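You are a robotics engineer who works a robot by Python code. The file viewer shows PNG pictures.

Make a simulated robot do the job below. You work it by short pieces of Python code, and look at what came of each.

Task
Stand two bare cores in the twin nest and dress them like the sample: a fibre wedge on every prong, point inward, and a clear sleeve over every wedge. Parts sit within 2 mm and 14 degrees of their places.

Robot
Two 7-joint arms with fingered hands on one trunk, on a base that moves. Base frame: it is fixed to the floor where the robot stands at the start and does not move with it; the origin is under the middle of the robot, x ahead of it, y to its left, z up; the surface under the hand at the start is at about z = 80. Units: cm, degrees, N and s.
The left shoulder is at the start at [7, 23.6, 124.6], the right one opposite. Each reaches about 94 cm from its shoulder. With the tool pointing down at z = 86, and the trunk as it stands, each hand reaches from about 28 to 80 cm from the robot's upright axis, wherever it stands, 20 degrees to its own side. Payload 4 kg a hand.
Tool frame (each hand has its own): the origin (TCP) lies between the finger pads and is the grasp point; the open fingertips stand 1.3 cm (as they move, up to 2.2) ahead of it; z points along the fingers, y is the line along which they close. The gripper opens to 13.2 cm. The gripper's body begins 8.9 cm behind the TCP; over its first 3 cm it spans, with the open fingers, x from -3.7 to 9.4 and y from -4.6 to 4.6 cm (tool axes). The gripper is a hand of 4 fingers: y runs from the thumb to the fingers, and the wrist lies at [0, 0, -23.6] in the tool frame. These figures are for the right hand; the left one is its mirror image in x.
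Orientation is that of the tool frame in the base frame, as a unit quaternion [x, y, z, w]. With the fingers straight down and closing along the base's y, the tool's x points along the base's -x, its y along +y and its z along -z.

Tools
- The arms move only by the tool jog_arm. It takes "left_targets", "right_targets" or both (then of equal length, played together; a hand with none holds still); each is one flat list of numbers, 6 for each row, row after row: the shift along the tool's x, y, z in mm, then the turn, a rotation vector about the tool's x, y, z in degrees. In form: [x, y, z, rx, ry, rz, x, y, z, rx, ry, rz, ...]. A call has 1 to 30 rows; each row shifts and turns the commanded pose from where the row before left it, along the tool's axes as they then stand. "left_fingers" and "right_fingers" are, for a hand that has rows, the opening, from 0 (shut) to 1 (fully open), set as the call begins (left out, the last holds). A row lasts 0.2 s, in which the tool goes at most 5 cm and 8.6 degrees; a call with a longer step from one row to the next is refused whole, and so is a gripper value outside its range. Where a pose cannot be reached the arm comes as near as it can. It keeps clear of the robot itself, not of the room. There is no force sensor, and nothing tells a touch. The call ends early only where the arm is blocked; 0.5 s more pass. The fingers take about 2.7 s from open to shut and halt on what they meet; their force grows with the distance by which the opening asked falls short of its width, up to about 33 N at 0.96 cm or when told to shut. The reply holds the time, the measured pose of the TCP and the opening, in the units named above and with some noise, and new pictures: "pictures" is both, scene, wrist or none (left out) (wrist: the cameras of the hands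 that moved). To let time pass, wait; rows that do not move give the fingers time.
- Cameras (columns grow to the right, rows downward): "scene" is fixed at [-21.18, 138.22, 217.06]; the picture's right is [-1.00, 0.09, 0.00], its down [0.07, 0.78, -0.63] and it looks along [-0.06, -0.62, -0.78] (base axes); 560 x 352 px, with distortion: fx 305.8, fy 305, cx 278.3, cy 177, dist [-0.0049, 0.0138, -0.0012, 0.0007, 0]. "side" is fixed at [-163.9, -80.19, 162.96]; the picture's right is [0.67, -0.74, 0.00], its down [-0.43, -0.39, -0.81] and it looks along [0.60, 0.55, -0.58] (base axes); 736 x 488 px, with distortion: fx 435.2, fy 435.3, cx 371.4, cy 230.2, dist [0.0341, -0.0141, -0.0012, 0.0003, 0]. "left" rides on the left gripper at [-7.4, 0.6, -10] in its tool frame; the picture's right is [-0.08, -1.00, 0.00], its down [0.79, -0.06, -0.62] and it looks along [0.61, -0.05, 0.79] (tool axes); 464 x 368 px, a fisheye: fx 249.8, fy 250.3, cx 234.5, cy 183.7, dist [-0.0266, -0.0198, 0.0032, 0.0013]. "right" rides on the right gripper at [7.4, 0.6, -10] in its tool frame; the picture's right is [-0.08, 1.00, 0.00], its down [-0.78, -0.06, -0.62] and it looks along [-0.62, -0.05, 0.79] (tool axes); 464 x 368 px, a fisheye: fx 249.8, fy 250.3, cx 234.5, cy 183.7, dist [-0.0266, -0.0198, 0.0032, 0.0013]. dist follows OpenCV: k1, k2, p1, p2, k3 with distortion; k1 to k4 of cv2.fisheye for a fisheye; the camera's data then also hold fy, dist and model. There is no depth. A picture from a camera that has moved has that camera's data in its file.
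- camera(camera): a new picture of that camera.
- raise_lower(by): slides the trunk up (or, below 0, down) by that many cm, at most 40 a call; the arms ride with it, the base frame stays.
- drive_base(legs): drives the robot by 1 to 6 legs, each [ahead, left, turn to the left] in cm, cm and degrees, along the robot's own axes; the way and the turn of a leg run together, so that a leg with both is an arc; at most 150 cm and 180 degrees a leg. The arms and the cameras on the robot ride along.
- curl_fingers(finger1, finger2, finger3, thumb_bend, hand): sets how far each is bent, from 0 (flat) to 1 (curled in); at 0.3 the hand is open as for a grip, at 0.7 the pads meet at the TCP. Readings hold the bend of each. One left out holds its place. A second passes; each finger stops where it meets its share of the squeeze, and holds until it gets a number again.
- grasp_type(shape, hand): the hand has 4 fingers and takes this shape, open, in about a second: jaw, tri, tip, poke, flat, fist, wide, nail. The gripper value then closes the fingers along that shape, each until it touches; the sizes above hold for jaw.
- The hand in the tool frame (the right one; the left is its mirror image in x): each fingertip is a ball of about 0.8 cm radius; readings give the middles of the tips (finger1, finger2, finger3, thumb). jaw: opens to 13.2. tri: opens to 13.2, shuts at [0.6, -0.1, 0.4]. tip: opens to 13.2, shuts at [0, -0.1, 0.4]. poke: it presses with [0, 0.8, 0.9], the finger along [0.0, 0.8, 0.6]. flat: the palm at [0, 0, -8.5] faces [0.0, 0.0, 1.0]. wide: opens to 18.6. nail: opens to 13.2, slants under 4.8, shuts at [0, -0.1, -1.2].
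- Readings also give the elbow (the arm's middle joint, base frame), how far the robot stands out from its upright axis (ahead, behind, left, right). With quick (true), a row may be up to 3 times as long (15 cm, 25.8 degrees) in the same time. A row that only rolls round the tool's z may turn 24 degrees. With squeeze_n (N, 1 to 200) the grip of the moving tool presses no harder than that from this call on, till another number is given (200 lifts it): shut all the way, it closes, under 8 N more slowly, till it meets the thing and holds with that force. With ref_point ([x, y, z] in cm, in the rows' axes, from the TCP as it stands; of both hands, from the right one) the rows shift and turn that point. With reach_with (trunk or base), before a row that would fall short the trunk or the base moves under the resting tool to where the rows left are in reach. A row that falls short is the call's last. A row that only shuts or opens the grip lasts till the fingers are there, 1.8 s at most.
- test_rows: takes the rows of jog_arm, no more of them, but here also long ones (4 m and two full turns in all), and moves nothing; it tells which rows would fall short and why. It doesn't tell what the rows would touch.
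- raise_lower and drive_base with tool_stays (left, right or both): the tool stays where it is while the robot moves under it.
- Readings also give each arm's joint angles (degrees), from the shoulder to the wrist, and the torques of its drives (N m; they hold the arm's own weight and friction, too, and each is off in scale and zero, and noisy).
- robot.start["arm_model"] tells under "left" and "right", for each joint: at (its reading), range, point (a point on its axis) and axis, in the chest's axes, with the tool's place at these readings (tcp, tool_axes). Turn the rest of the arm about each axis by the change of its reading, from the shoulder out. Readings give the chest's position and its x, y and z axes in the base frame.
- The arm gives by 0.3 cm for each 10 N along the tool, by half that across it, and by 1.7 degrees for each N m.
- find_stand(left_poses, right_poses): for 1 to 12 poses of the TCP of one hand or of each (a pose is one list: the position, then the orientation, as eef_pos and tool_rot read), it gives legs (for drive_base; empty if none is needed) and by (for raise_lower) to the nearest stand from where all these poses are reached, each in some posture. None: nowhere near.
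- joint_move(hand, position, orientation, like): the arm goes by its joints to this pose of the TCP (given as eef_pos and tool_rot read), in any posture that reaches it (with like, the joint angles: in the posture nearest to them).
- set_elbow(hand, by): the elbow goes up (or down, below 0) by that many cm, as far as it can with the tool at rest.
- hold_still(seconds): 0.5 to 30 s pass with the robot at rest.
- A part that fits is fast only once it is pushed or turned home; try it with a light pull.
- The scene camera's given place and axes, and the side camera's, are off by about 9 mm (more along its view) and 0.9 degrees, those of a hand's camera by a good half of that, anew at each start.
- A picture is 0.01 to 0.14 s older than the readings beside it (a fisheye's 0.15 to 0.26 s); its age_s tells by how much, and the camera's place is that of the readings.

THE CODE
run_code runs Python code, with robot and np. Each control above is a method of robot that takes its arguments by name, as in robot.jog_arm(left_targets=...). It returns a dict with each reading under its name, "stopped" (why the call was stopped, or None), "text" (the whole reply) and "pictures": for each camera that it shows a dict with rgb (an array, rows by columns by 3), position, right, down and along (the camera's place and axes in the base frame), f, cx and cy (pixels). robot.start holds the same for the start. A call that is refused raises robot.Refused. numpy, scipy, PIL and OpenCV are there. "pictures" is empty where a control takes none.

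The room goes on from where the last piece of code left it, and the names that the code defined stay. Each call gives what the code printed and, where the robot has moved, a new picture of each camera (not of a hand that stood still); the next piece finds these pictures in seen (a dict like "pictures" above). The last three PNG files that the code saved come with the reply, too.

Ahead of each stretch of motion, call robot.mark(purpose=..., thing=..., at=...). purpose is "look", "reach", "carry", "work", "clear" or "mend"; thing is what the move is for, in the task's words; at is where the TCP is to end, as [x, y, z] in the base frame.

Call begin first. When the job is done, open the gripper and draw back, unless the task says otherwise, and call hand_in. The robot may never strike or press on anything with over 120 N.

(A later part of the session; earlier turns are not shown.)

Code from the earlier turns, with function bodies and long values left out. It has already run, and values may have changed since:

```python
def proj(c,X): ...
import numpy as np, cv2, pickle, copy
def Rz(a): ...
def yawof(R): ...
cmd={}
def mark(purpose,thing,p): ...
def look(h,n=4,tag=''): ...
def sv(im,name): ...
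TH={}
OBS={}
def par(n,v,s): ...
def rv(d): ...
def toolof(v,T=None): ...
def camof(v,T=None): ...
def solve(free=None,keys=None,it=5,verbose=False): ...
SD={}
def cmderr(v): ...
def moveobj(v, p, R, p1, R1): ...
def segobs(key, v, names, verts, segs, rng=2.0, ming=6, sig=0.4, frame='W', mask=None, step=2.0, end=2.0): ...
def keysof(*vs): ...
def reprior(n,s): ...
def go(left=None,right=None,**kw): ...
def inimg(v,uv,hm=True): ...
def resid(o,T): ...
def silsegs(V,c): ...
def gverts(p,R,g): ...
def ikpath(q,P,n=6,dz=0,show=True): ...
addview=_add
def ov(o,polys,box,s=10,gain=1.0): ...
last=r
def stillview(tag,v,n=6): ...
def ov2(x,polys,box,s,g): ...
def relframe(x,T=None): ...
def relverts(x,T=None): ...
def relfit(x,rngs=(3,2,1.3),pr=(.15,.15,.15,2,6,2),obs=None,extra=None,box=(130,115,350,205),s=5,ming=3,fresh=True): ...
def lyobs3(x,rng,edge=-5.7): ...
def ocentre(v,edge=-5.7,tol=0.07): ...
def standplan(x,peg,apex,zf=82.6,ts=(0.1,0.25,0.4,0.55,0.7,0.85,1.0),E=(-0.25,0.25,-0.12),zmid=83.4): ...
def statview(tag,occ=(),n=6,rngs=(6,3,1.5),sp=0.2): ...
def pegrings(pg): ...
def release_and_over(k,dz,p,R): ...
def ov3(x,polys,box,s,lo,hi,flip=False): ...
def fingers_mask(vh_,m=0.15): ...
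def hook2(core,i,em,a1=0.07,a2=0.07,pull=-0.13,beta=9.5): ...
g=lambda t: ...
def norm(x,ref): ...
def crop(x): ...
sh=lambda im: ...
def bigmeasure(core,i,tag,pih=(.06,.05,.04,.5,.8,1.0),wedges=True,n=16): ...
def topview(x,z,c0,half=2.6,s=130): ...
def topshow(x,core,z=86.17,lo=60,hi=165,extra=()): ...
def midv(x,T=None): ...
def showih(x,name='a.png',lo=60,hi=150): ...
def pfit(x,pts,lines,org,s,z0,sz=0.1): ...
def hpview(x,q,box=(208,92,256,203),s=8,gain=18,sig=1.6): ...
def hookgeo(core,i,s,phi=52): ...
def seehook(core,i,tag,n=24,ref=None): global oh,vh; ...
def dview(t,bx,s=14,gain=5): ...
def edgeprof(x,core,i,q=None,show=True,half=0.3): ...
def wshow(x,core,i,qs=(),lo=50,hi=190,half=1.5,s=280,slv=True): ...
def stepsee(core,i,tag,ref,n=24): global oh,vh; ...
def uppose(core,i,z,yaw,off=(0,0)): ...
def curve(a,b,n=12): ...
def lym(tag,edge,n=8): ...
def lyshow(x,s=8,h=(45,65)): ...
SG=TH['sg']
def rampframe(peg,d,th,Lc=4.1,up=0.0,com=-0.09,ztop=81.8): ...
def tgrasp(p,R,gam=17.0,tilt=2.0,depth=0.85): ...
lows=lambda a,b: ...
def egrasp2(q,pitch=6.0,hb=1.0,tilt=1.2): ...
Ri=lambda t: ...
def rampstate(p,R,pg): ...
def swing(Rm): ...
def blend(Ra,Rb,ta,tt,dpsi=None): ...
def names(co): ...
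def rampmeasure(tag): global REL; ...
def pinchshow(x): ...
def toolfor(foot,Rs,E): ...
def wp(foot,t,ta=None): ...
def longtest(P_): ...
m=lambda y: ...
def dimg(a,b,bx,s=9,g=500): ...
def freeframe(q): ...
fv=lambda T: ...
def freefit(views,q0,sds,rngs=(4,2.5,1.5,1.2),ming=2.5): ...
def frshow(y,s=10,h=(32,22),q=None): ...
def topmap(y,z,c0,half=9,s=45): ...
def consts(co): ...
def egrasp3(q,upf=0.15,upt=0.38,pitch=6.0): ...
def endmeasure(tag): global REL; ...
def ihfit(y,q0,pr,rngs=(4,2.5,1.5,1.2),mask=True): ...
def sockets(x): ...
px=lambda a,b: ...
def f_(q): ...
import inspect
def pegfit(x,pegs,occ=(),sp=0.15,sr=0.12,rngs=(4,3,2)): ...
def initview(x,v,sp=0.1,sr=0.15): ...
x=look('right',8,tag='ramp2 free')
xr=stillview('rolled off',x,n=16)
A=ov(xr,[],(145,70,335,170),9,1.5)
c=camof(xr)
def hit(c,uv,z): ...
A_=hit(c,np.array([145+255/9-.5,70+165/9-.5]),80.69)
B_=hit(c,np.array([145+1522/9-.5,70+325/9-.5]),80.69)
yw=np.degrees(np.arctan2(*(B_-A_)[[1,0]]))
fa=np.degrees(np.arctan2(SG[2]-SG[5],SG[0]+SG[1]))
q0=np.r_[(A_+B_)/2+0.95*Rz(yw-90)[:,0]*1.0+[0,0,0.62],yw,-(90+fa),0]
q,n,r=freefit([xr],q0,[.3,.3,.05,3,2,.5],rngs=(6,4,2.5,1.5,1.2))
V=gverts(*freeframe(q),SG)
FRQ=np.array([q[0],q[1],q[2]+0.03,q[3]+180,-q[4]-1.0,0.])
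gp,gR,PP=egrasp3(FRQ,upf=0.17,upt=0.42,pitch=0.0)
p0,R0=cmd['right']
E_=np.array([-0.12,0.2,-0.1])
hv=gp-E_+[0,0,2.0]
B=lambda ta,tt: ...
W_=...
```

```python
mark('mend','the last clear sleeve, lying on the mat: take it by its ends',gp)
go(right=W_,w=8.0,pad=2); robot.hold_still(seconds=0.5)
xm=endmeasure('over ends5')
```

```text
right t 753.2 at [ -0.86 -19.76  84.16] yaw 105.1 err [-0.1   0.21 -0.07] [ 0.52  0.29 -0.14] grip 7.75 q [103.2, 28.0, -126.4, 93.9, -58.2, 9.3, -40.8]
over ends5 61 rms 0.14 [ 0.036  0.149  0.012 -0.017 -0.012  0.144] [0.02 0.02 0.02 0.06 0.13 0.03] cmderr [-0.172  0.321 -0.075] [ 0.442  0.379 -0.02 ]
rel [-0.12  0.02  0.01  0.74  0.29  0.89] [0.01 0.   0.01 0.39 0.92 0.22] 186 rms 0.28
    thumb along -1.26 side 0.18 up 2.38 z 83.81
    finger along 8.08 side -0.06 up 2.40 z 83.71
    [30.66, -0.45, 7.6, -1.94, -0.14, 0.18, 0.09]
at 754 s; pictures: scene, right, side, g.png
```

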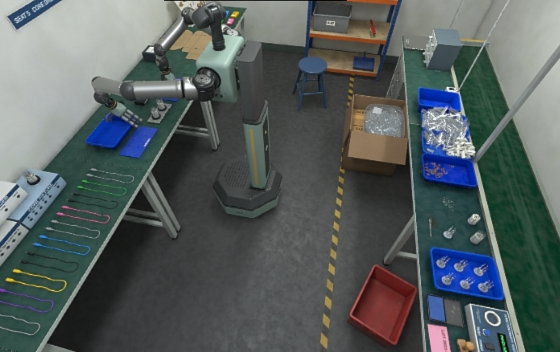

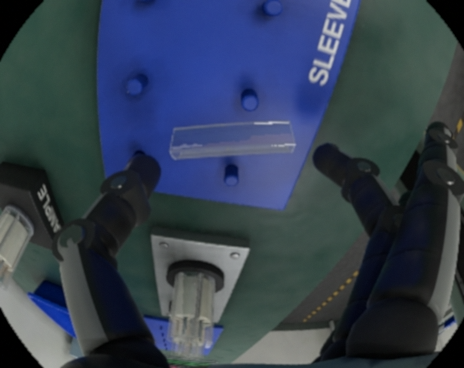

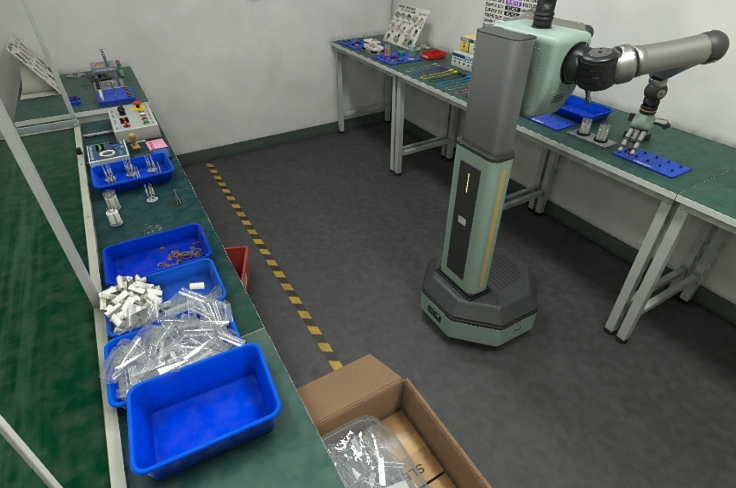

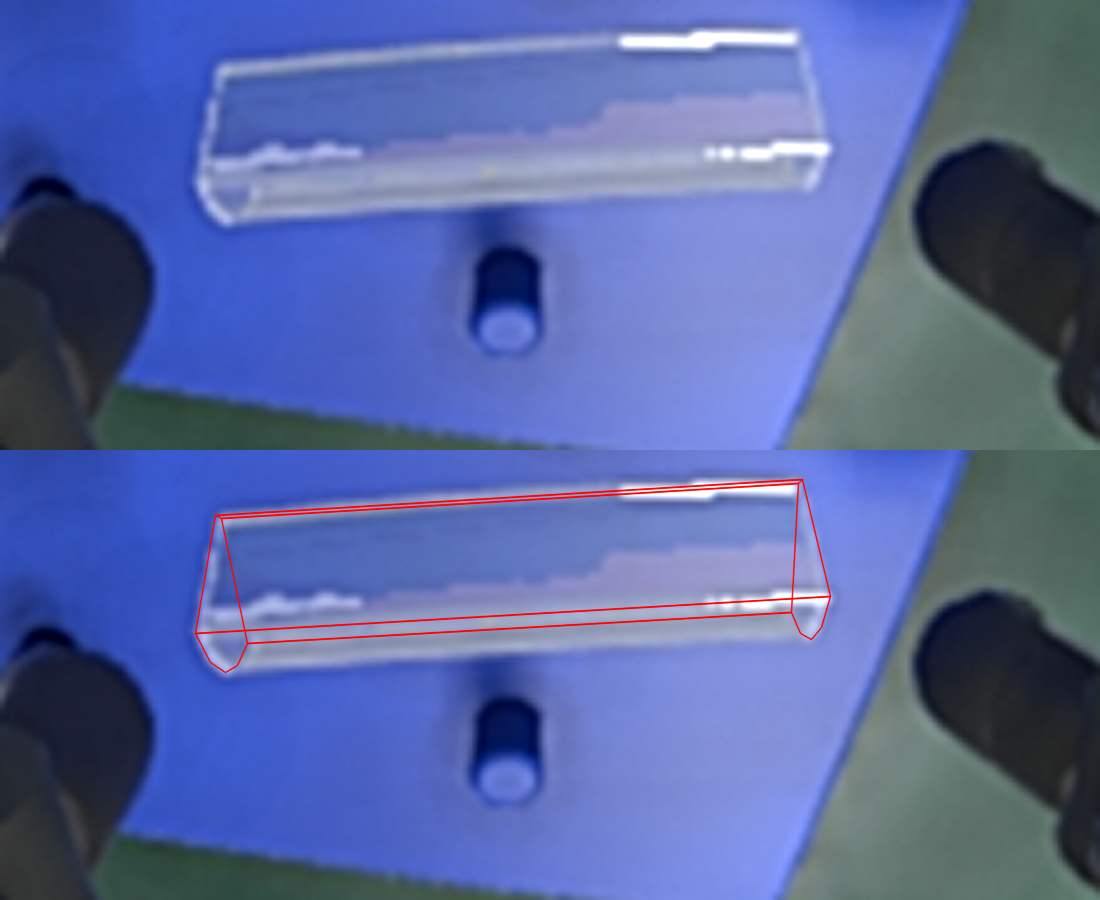

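```python
p,R=relframe(xm); c_=p+R[:,2]*3.355; FRQ=np.array([c_[0],c_[1],c_[2],np.degrees(np.arctan2(R[1,2],R[0,2]))%360,FRQ[4],0.]); print(FRQ)
gp,gR,PP=egrasp3(FRQ,upf=0.2,upt=0.44,pitch=0.0); e,er=cmderr(xm); e=0.5*(e+np.array([-0.12,0.28,-0.08]))
a,b=gp-e,rv(-er)@gR; print(a,(a-cmd['right'][0]).round(2))
go(right=[(np.r_[a[:2],a[2]+1.2],b,0.7),(a,b,0.4)],rf=0.555,pad=2)
xm=endmeasure('at ends5')
```

```text
[ -0.757 -19.698  81.318 194.384 125.203   0.   ]
[ -0.783 -19.958  82.231] [-0.02  0.01 -2.  ]
right t 755.4 at [ -0.91 -19.71  82.24] yaw 104.6 err [-0.12  0.24  0.01] [0.16 0.27 0.24] grip 7.3 q [101.0, 26.8, -126.9, 92.5, -57.4, 7.4, -40.3]
at ends5 54 rms 0.13 [ 0.006  0.105 -0.003 -0.055 -0.047  0.225] [0.01 0.02 0.01 0.06 0.12 0.04] cmderr [-0.13   0.409  0.031] [0.111 0.362 0.355]
rel [-0.01  0.    0.01  1.1   0.52  0.34] [0.01 0.   0.01 0.34 1.09 0.22] 202 rms 0.25
    thumb along -1.21 side 0.14 up 0.46 z 81.91
    finger along 7.87 side 0.11 up 0.45 z 81.73
    [28.4, -0.52, 6.74, -1.79, -0.17, 0.09, 0.01]
at 755 s; pictures: scene, right, side, g.png
```

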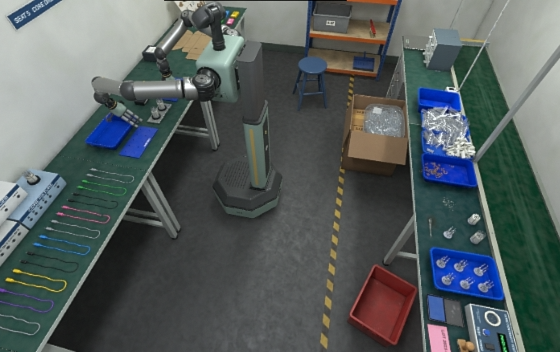

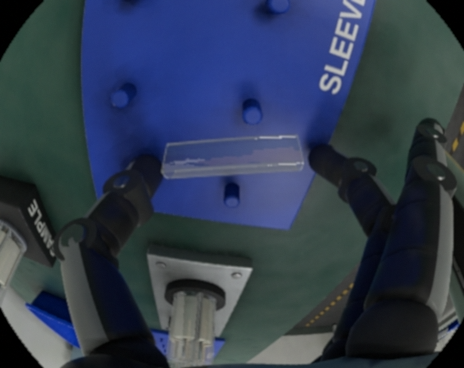

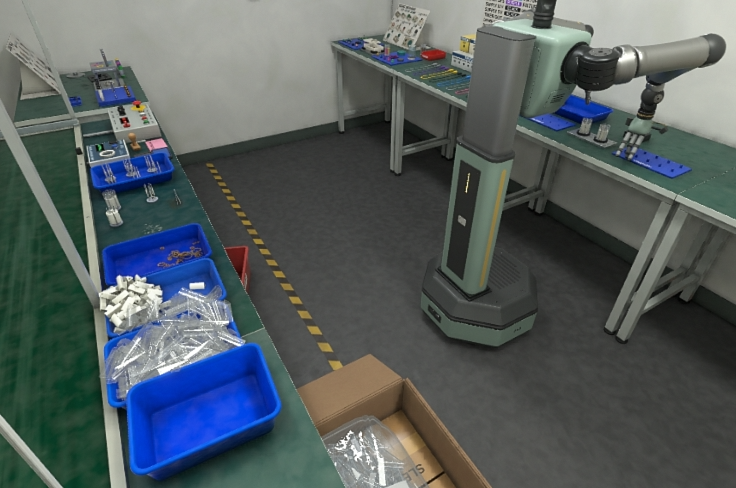

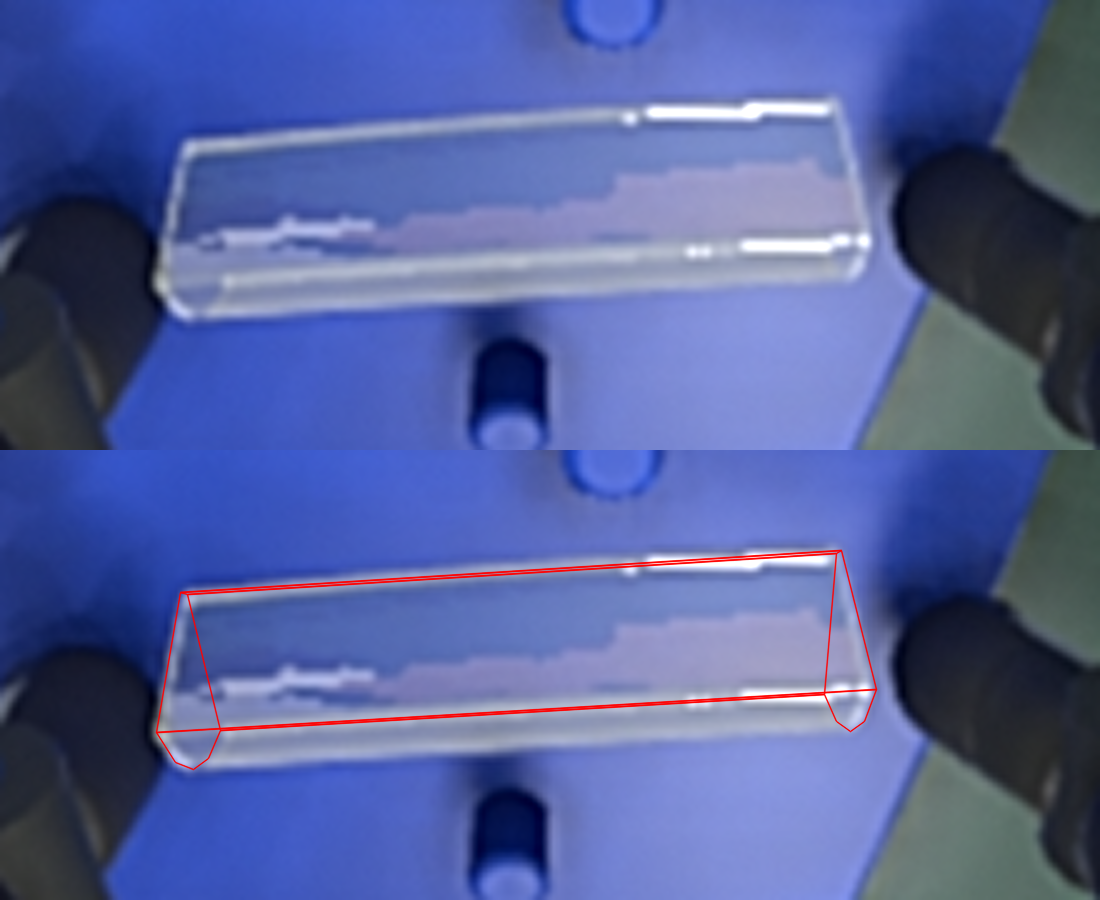

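```python
a=cmd['right'][0]-0.17*Rz(105)[:,0]-0.08*Rz(15)[:,0]+[0,0,-0.02]
go(right=[(a,cmd['right'][1])],v=0.3,pad=2)
xm=endmeasure('at ends5b')
```

```text
right t 756.3 at [ -0.87 -19.7   82.25] yaw 104.6 err [-0.05  0.44  0.04] [0.16 0.27 0.24] grip 7.31 q [101.0, 27.0, -126.9, 92.6, -57.4, 7.4, -40.3]
at ends5b 53 rms 0.15 [-0.01   0.046  0.085 -0.064 -0.006  0.115] [0.01 0.02 0.01 0.06 0.12 0.04] cmderr [-0.141  0.494  0.017] [0.091 0.396 0.322]
rel [-0.01  0.    0.01  0.86  0.    0.09] [0.01 0.   0.01 0.34 1.04 0.22] 202 rms 0.28
    thumb along -1.14 side 0.04 up 0.44 z 81.87
    finger along 7.94 side 0.05 up 0.40 z 81.70
    [28.67, 0.09, 6.4, -1.36, -0.32, 0.07, 0.03]
at 756 s; pictures: scene, side, g.png
```

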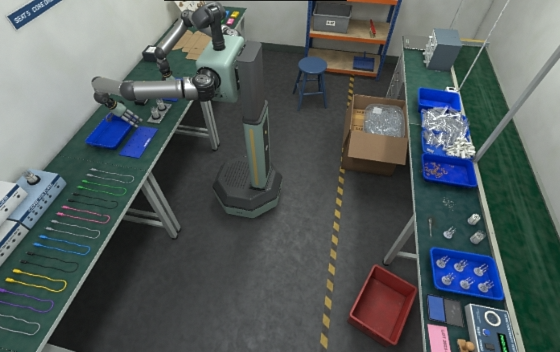

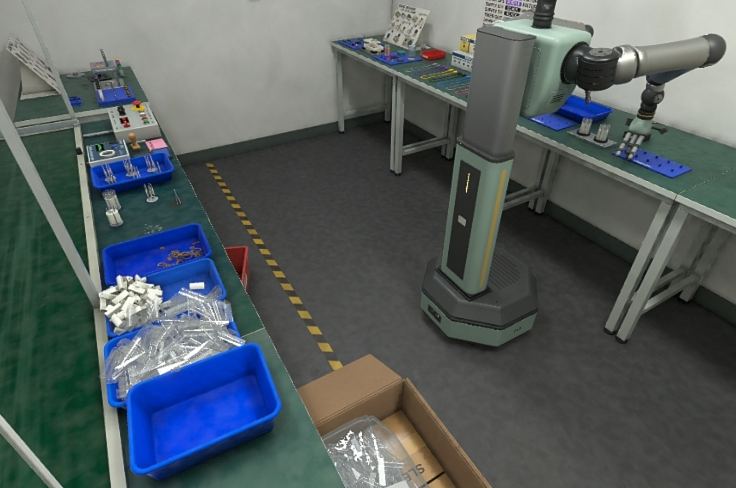

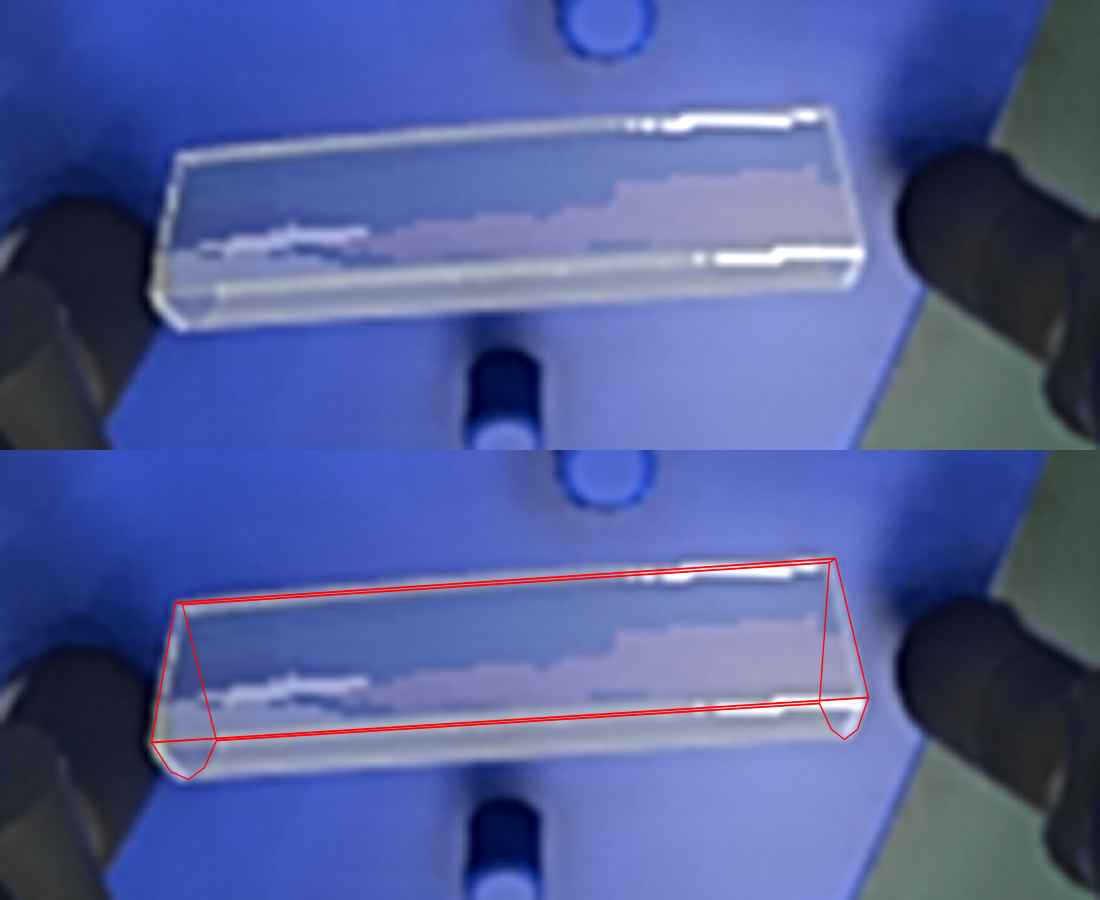

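```python
a0,b0=cmd['right']; D=rv(-1.0*Rz(105)[:,0]); print((D@(4.5*Rz(15)[:,0]))[2])
a=a0+[0,0,0.03]+0.08*Rz(105)[:,0]
go(right=[(a,D@b0)],v=0.3,pad=1)
go(right=[cmd['right']],rf=0.0,squeeze_n=4,pad=2)
x=statview('grip ends5',occ=[lambda x:gverts(*freeframe(FRQ),SG)],n=12); p,R=relframe(xm); pt,Rt=toolof(x); REL=((p-pt)@Rt,Rt.T@R)
relfit(x,rngs=(6,4,3,2,1.3),pr=(.2,.2,.3,3,6,3)); sockets(x); print(last['right_fingertips'],last['right_joint torques']); xm=x
```

```text
0.07853582896777579
right t 757.0 at [ -0.93 -19.67  82.29] yaw 104.7 err [-0.09  0.4   0.05] [0.06 0.36 0.24] grip 7.37 q [101.1, 27.5, -126.8, 93.6, -57.0, 6.2, -40.0]
right t 759.1 at [ -0.99 -19.74  82.34] yaw 104.6 err [-0.16  0.33  0.1 ] [0.02 0.51 0.16] grip 5.99 q [101.1, 27.6, -126.8, 93.9, -57.0, 6.1, -39.9]
grip ends5 51 rms 0.13 [ 0.163  0.045  0.097 -0.094 -0.027  0.103] [0.01 0.02 0.01 0.06 0.13 0.04] cmderr [-0.273  0.387  0.04 ] [0.006 0.501 0.319]
rel [-0.05 -0.02 -0.2   1.25  7.44  0.62] [0.01 0.01 0.02 0.57 3.03 0.43] 160 rms 0.27
    thumb along 0.03 side 0.05 up 0.27 z 81.96
    finger along 7.68 side -0.15 up 0.27 z 81.66
[[2.28, 8.92, -0.17], [0.03, 4.0, 0.51], [-2.32, 9.2, -0.29], [-0.03, -3.65, 0.42]] [28.28, -0.43, 6.68, -1.79, 0.48, -0.3, 0.05]
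at 759 s; pictures: scene, right, side, g.png
```

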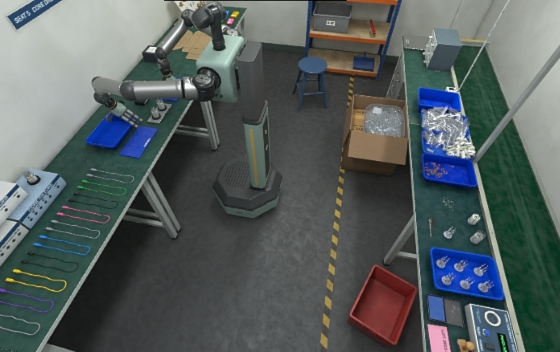

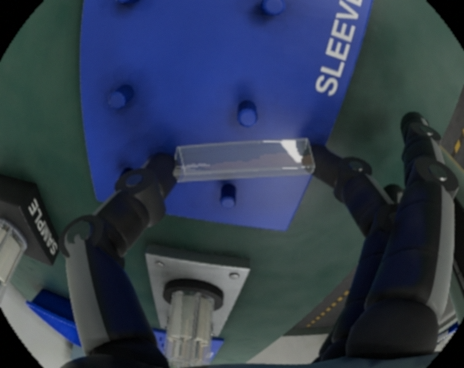

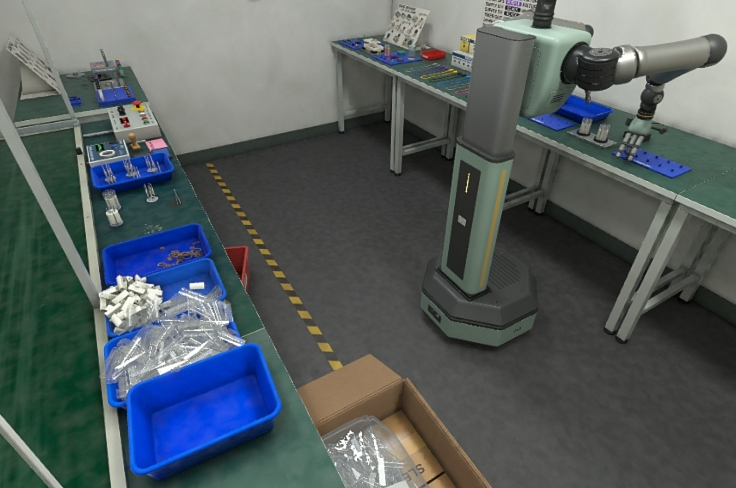

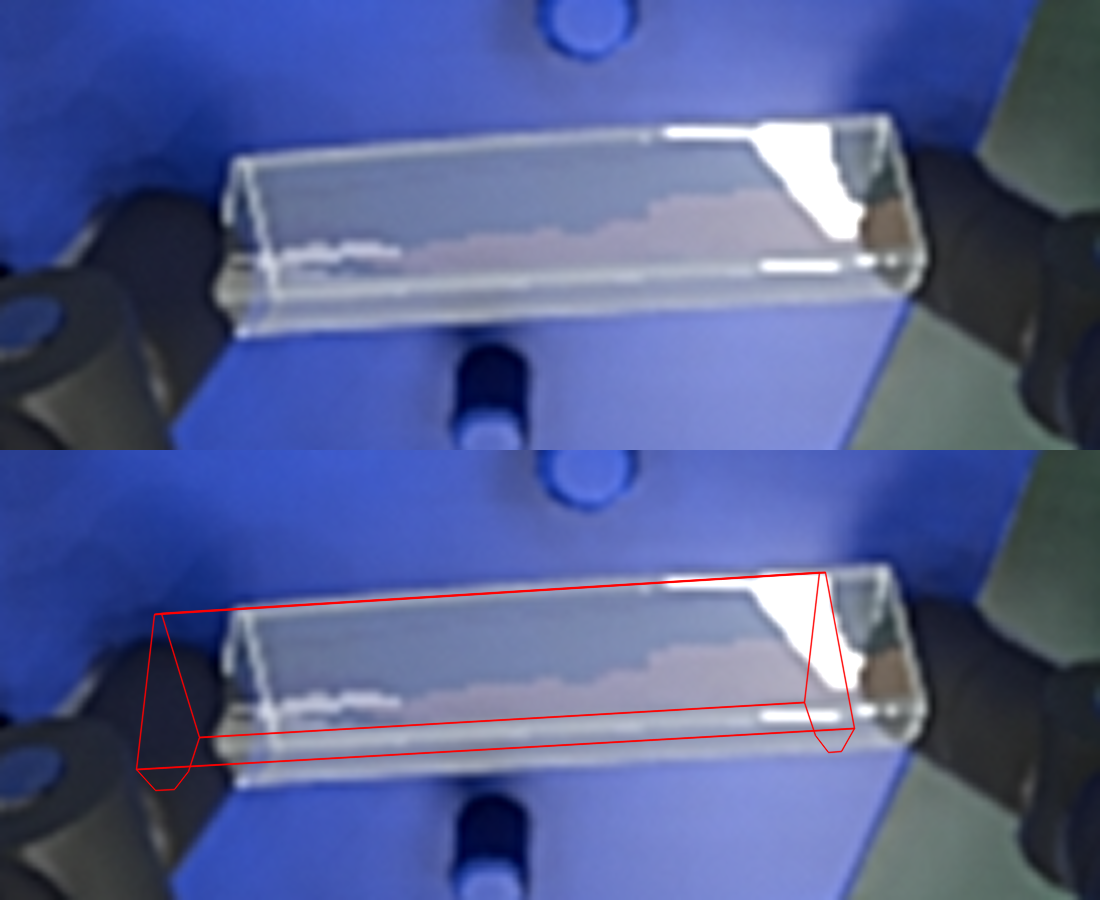

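```python
p,R=relframe(xm); pt,Rt=toolof(xm); p=p+0.68*R[:,2]; REL=((p-pt)@Rt,Rt.T@R)
relfit(xm,rngs=(4,3,2,1.3),pr=(.15,.15,.15,2,4,2),box=(140,115,350,205)); sockets(xm); p,R=relframe(xm); print(relverts(xm)[[0,1,2,6,7,8,9,13]].round(2))
```

```text
rel [ 0.    0.13  0.   -1.07 -1.95 -0.82] [0.04 0.03 0.07 0.53 3.19 0.33] 170 rms 0.32
    thumb along -0.78 side -0.01 up 0.35 z 81.96
    finger along 6.87 side -0.10 up 0.20 z 81.66
[[  1.9  -19.73  80.96]
 [  1.93 -19.85  81.19]
 [  1.71 -19.14  82.77]
 [  1.47 -18.04  80.8 ]
 [ -4.59 -21.41  80.83]
 [ -4.57 -21.53  81.06]
 [ -4.78 -20.82  82.64]
 [ -5.03 -19.72  80.67]]
at 759 s; pictures: g.png
```

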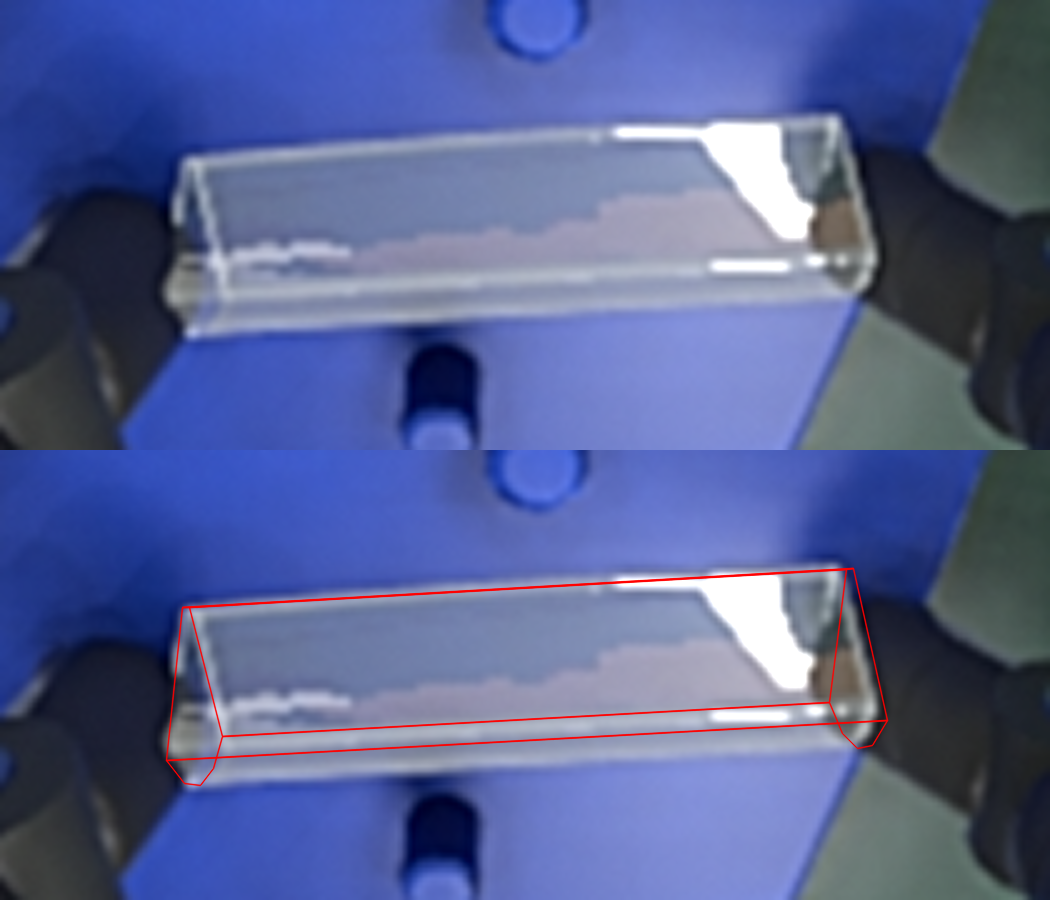

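```python
p,R=relframe(xm); pt,Rt=toolof(xm); c_=p+R[:,2]*3.355-0.08*R[:,2]-[0,0,0.08]
R=R@np.diag([1.,-1,-1]); p=c_-R[:,2]*3.355; REL=((p-pt)@Rt,Rt.T@R); par('rel',np.zeros(6),[.1,.1,.1,2,4,2])
c=camof(xm); print('mat edge',hit(c,np.array([200,222.]),80.69),hit(c,np.array([286,230.]),80.69),hit(c,np.array([98,199.]),80.69),'peg',hit(c,np.array([228,201.]),81.8))
PG=np.array([-1.15,-17.27]); DR=200.
p1,R1=rampframe(PG,DR,9.0,Lc=3.9,up=0.7); a,b=moveobj(xm,p,R,p1,R1); e=cmderr(xm)[0]; E_=np.array([-0.14,0.2,-0.07]); a=a+e-E_; print(a,swing(b))
print([(a+E_+b@np.array(f)-[0,0,0.65]).round(2) for f in last['right_fingertips']]); print(gverts(*rampframe(PG,DR,17,Lc=3.9),SG)[[0,1,2,6]].round(2))
p0,R0=cmd['right']; B=lambda ta,tt:blend(R0,b,ta,tt,dpsi=-175)
W_=[(p0+[0,0,0.6],R0,0.4),(p0+[0,-0.1,1.9],B(0.0,0),0.7),(np.r_[-0.7,-21.0,84.9],B(0.12,0.1),0.9),(np.r_[-0.5,-22.0,85.1],B(0.35,0.3),1.0),(np.r_[-0.3,-21.9,85.1],B(0.6,0.55),1.0),(np.r_[-0.1,-19.8,85.0],B(0.82,0.8),1.0),(a+[0,-0.6,0.6],B(0.96,0.96),0.9),(a,b,0.6)]
print(longtest(W_))
for a_,b_,*_ in W_: print(a_.round(1),min((a_+b_@np.array(f))[2] for f in last['right_fingertips']).round(2),[np.hypot(*((a_+b_@np.array(f))[:2]-[0.155,-4.29])).round(1) for f in([2.3,9.3,-0.2],[-2.3,9.3,-0.2],[9.4,0,-9])])
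```

```text
mat edge [  0.216 -14.066  80.69 ] [ -5.618 -14.416  80.69 ] [  7.566 -14.499  80.69 ] peg [ -1.175 -17.294  81.8  ]
[ -0.287 -17.082  84.052] (array([-8.022,  7.621,  0.   ]), np.float64(-69.74328834501668))
[array([  7.06, -11.75,  81.77]), array([  3.2 , -15.59,  82.14]), array([  8.95, -15.93,  82.23]), array([ -3.85, -18.19,  83.55])]
[[  2.5  -14.96  80.86]
 [  2.49 -15.12  80.66]
 [  3.09 -16.76  80.66]
 [  3.15 -15.35  82.43]]
every row is in reach
right fingertips at the last pose, as now bent (base frame): [[46.2, -43.2, 82.5], [41.4, -45.8, 82.9], [46.8, -47.8, 83.0], [33.9, -46.1, 84.3]]
[ -0.8 -20.1  82.8] 82.19 [np.float64(22.4), np.float64(19.1), np.float64(24.9)]
[ -0.8 -20.2  84.1] 83.49 [np.float64(22.5), np.float64(19.1), np.float64(25.0)]
[ -0.7 -21.   84.9] 84.31 [np.float64(20.7), np.float64(16.6), np.float64(26.0)]
[ -0.5 -22.   85.1] 84.51 [np.float64(15.3), np.float64(10.8), np.float64(24.9)]
[ -0.3 -21.9  85.1] 84.29 [np.float64(8.8), np.float64(8.5), np.float64(19.3)]
[ -0.1 -19.8  85. ] 83.86 [np.float64(7.8), np.float64(12.1), np.float64(11.0)]
[ -0.3 -17.7  84.7] 83.14 [np.float64(9.8), np.float64(14.3), np.float64(5.3)]
[ -0.3 -17.1  84.1] 82.49 [np.float64(10.5), np.float64(14.8), np.float64(3.8)]
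at 759 s; pictures: scene, side
```

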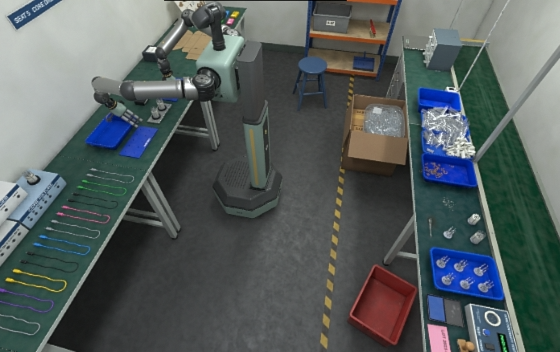

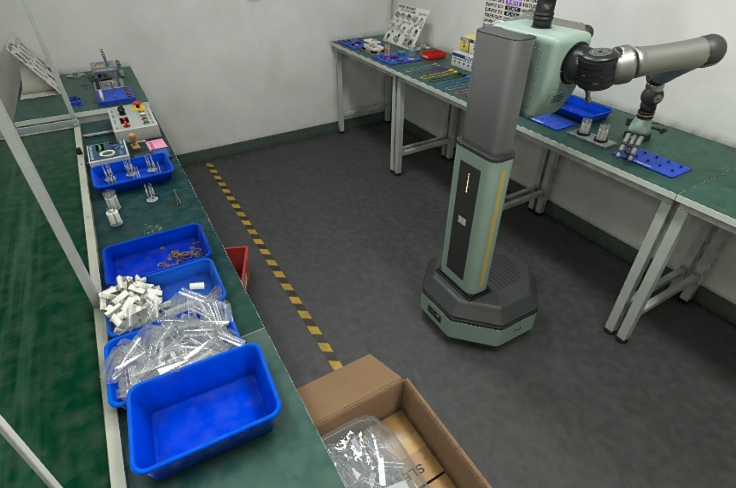

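```python
mark('mend','the last clear sleeve, to be leaned on a peg for a new grip',a)
go(right=W_,w=7.0,pad=2); robot.hold_still(seconds=0.5)
xm=statview('over ramp3',occ=[lambda x:gverts(p1,R1,SG)],n=12)
relfit(xm,rngs=(5,3,2,1.3),pr=(.15,.2,.2,2,5,2),box=(100,100,380,225),s=4); p,R=relframe(xm); rampstate(p,R,PG); sockets(xm); print(last['right_joint torques'])
```

```text
right t 766.2 at [ -0.49 -16.8   84.1 ] yaw -69.8 err [-0.2   0.28  0.05] [0.1  0.15 0.38] grip 5.92 q [96.8, 15.0, -119.6, 76.8, -74.9, 15.1, 129.1]
over ramp3 42 rms 0.26 [-0.165  0.01   0.057 -0.086 -0.02   0.104] [0.02 0.01 0.02 0.06 0.13 0.05] cmderr [-0.269  0.282 -0.081] [ 0.081 -0.187  0.54 ]
rel [ 0.02 -0.09 -0.13 -0.31 -7.29 -0.46] [0.01 0.01 0.02 0.49 3.69 0.28] 175 rms 0.15
   weight line beside the peg 0.15, contact at 3.61, gap 0.81, low edge 1.25, slope 9.0, roll 7.1
    thumb along 7.46 side -0.02 up 0.45 z 84.35
    finger along -0.29 side 0.05 up 0.10 z 82.79
[32.88, 0.51, 6.9, -1.85, -0.45, 0.1, 0.04]
at 767 s; pictures: scene, right, side, g.png
```

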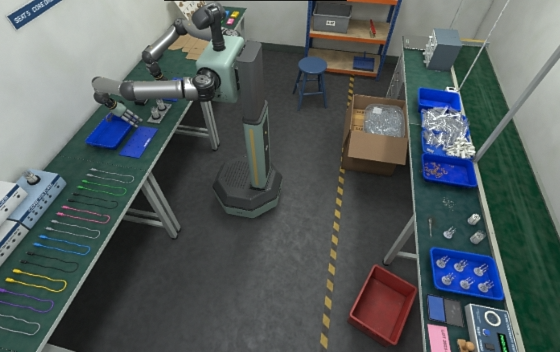

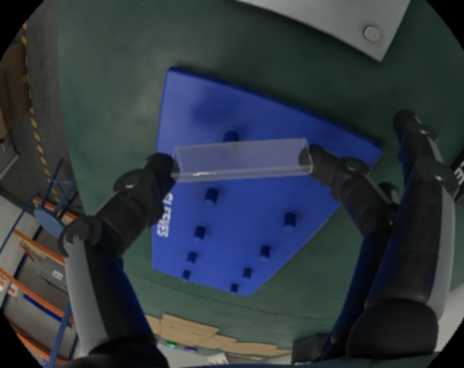

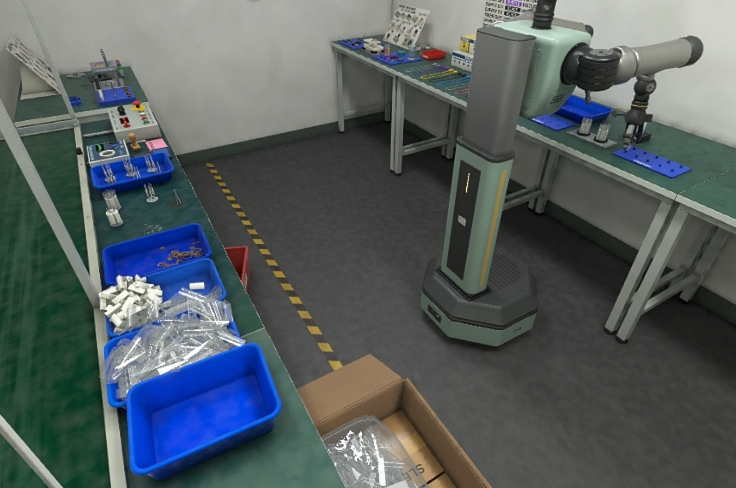

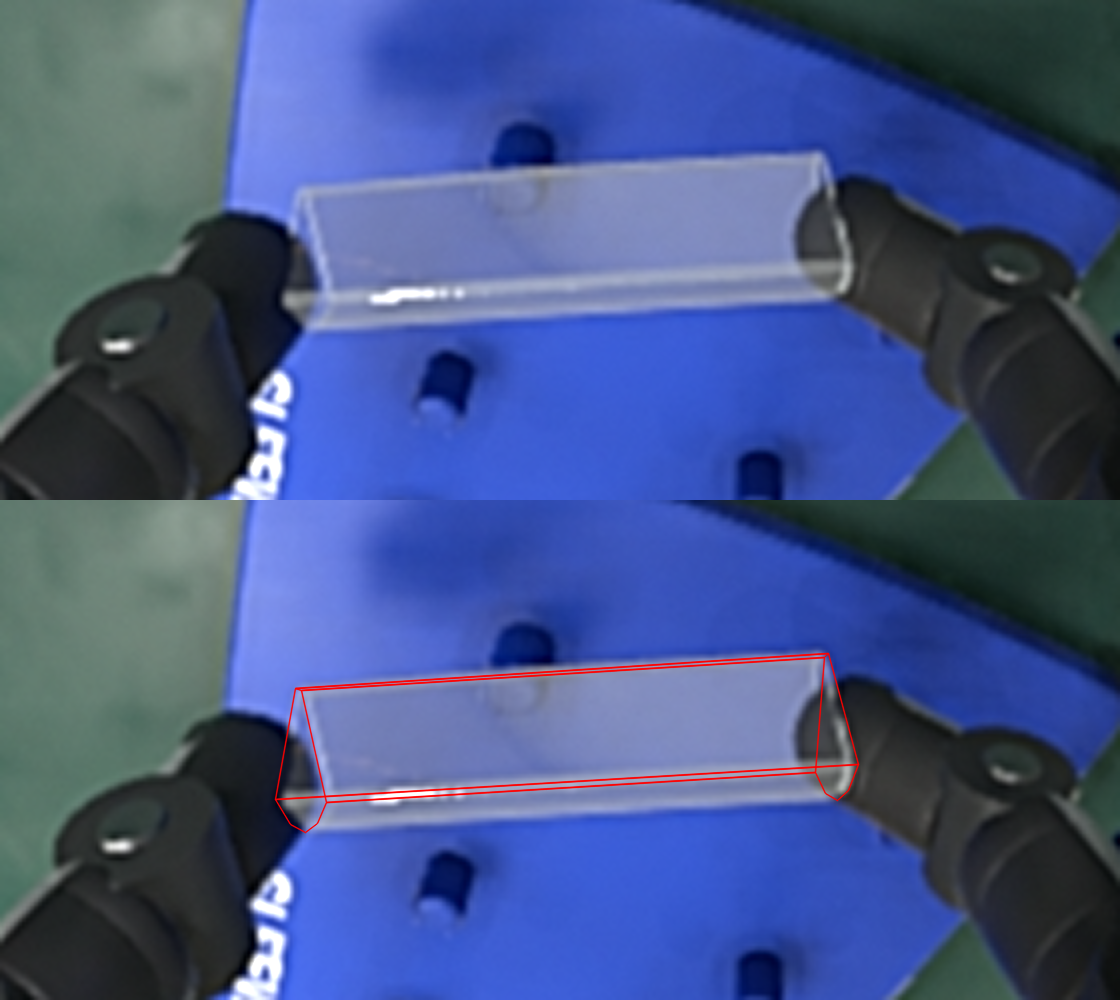

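```python
PEGS=[PG+[dx,dy] for dx in(0,6) for dy in(0,-5,-10,-15,-20)]
def relfit2(x,rngs=(3,2,1.5,1.3),pr=(.15,.15,.15,2,5,2)):
    reprior('rel',list(pr))
    for rng in rngs:
        c=camof(x); V=relverts(x); S=silsegs(V,c); fm=fingers_mask(x,0.15)
        ends=[s for s in S if set(s) in({1,2},{8,9},{0,6},{7,13})]; rest=[s for s in S if s not in ends]
        segobs('rels',x,['rel'],lambda T:relverts(x,T),rest,rng,3,0.35,mask=lambda X,uv,c:(~inimg(x,uv,hm=True))|fm(X,uv,c),step=1.5)
        segobs('rele',x,['rel'],lambda T:relverts(x,T),ends,rng,3,0.3,mask=lambda X,uv,c:np.zeros(len(X),bool),step=1.0)
        ks=[k for k in keysof(x) if k[1] in('rels','rele')]; solve(['rel'],ks,it=4)
    print(ends,'rel',TH['rel'].round(2),SD['rel'].round(2),[(len(resid(OBS[k],TH)),np.sqrt(np.mean(resid(OBS[k],TH)**2)).round(2)) for k in ks]); [OBS.pop(k) for k in ks]
relfit2(xm); p,R=relframe(xm); rampstate(p,R,PG); sockets(xm)
pegfit(xm,PEGS,occ=[relverts(xm)]); p,R=relframe(xm); rampstate(p,R,PG)
V=relverts(xm); A=ov(xm,sum([pegrings(g) for g in PEGS],[])+[V[:7],V[7:]],(155,115,335,235),6,1.5); h_=A.shape[1]//2; sv(np.vstack([A[:,:h_],A[:,h_:]]),'g.png')
```

```text
[(13, 7), (6, 0)] rel [-0.01 -0.13 -0.08 -1.06 -7.1  -0.88] [0.01 0.01 0.01 0.42 1.45 0.22] [(166, np.float64(0.16)), (37, np.float64(0.36))]
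   weight line beside the peg 0.11, contact at 3.59, gap 0.76, low edge 1.25, slope 8.3, roll 6.8
    thumb along 7.42 side 0.05 up 0.55 z 84.35
    finger along -0.33 side 0.06 up 0.10 z 82.79
228 rms 0.32 [-0.147 -0.041  0.02  -0.086 -0.008  0.27 ] [0.01 0.01 0.02 0.06 0.09 0.03] cmderr [-0.25   0.231 -0.118] [ 0.082 -0.175  0.705]
   weight line beside the peg 0.05, contact at 3.60, gap 0.72, low edge 1.22, slope 8.3, roll 6.8
at 767 s; pictures: g.png
```

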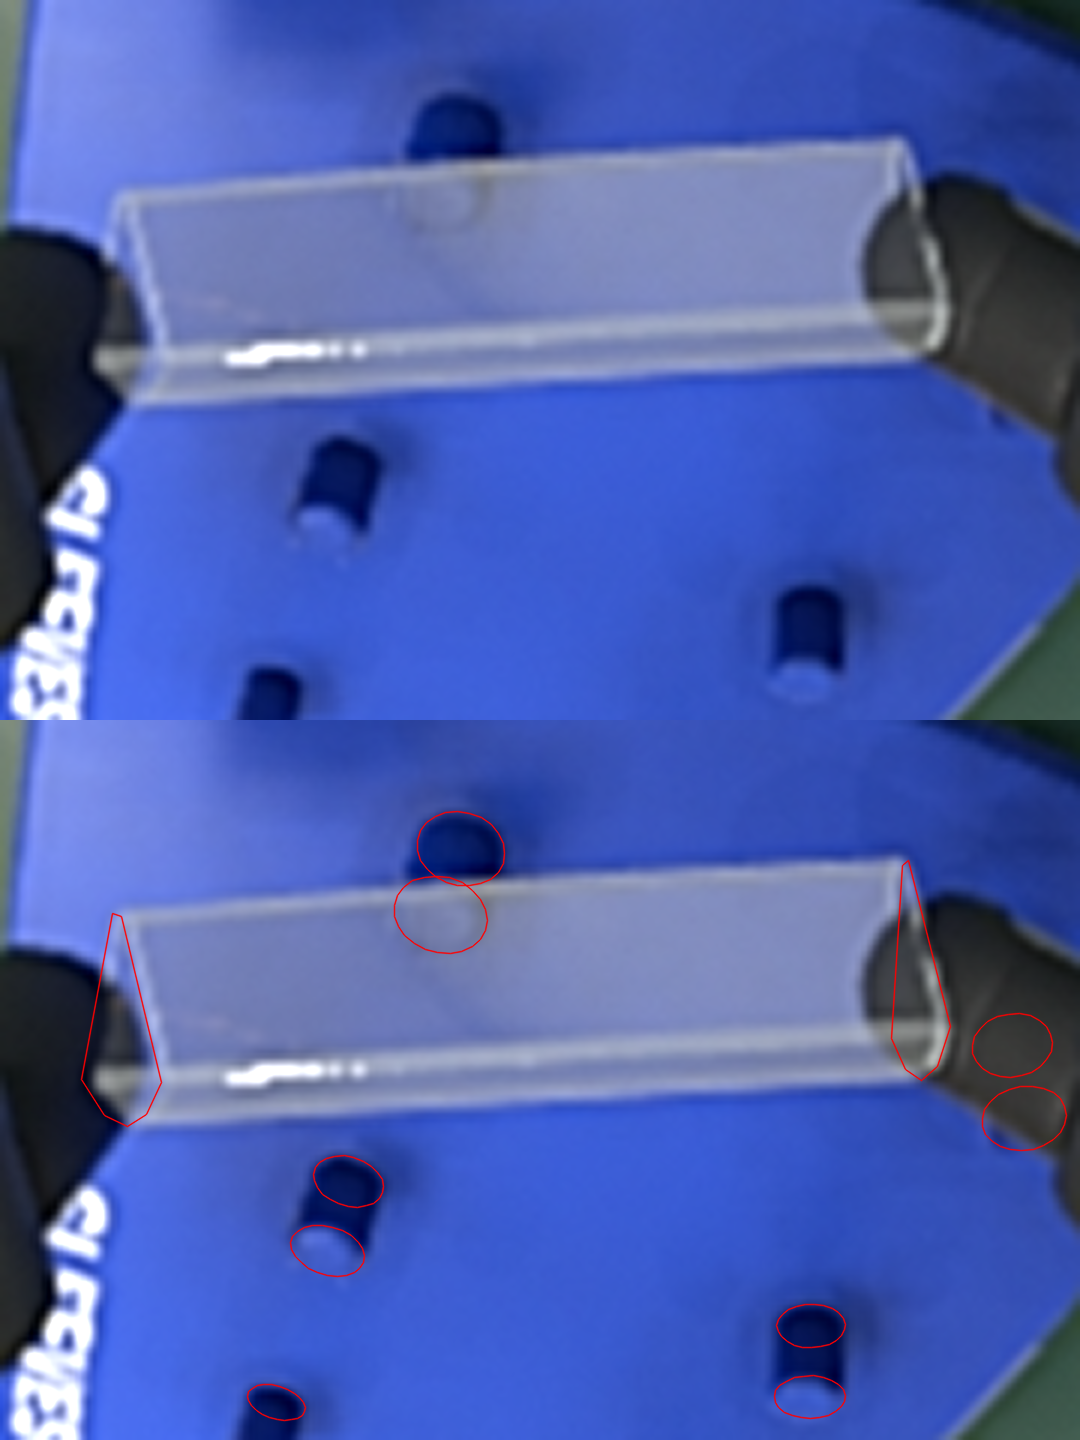

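```python
p1,R1=rampframe(PG,DR,9.3,Lc=3.95,up=0.13); a,b=moveobj(xm,p,R,p1,R1); e=cmderr(xm)[0]
print([(a+e+b@np.array(f)).round(2) for f in last['right_fingertips']],swing(b))
go(right=[(a,b)],v=0.3,w=2.5,pad=2)
x=look('right',10,tag='on ramp3'); addview(x); initview(x,xm); pegfit(x,PEGS,occ=[relverts(x)]); xm=x
relfit2(xm,pr=(.05,.05,.05,.6,1.5,.6)); p,R=relframe(xm); rampstate(p,R,PG); sockets(xm); print(last['right_joint torques'])
V=relverts(xm); A=ov(xm,sum([pegrings(g) for g in PEGS],[])+[V[:7],V[7:]],(155,115,335,235),6,1.5); h_=A.shape[1]//2; sv(np.vstack([A[:,:h_],A[:,h_:]]),'g.png')
```

```text
[array([  7.14, -12.07,  81.84]), array([  3.35, -15.65,  82.03]), array([  8.63, -16.35,  81.62]), array([ -3.78, -18.21,  83.75])] (array([-1.717, 11.097,  0.   ]), np.float64(-71.59077166941395))
right t 768.0 at [ -0.12 -16.94  83.49] yaw -71.2 err [-0.15  0.2   0.07] [0.25 0.11 0.19] grip 5.91 q [94.9, 17.3, -118.4, 72.5, -73.4, 20.4, 125.2]
220 rms 0.27 [-0.065  0.021  0.108 -0.011 -0.196  0.343] [0.01 0.01 0.02 0.07 0.09 0.03] cmderr [-0.266  0.115 -0.097] [ 0.096 -0.119  0.506]
[(13, 7), (6, 0)] rel [-0.   -0.13 -0.09 -1.04 -7.53 -0.84] [0.01 0.   0.01 0.32 1.02 0.17] [(166, np.float64(0.16)), (37, np.float64(0.32))]
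   weight line beside the peg -0.10, contact at 3.87, gap 0.15, low edge 0.62, slope 9.4, roll 0.4
    thumb along 7.42 side -0.03 up 0.54 z 83.76
    finger along -0.33 side 0.04 up 0.10 z 82.06
[33.53, 0.51, 6.97, -1.53, -0.28, 0.12, 0.09]
at 768 s; pictures: scene, right, side, g.png
```

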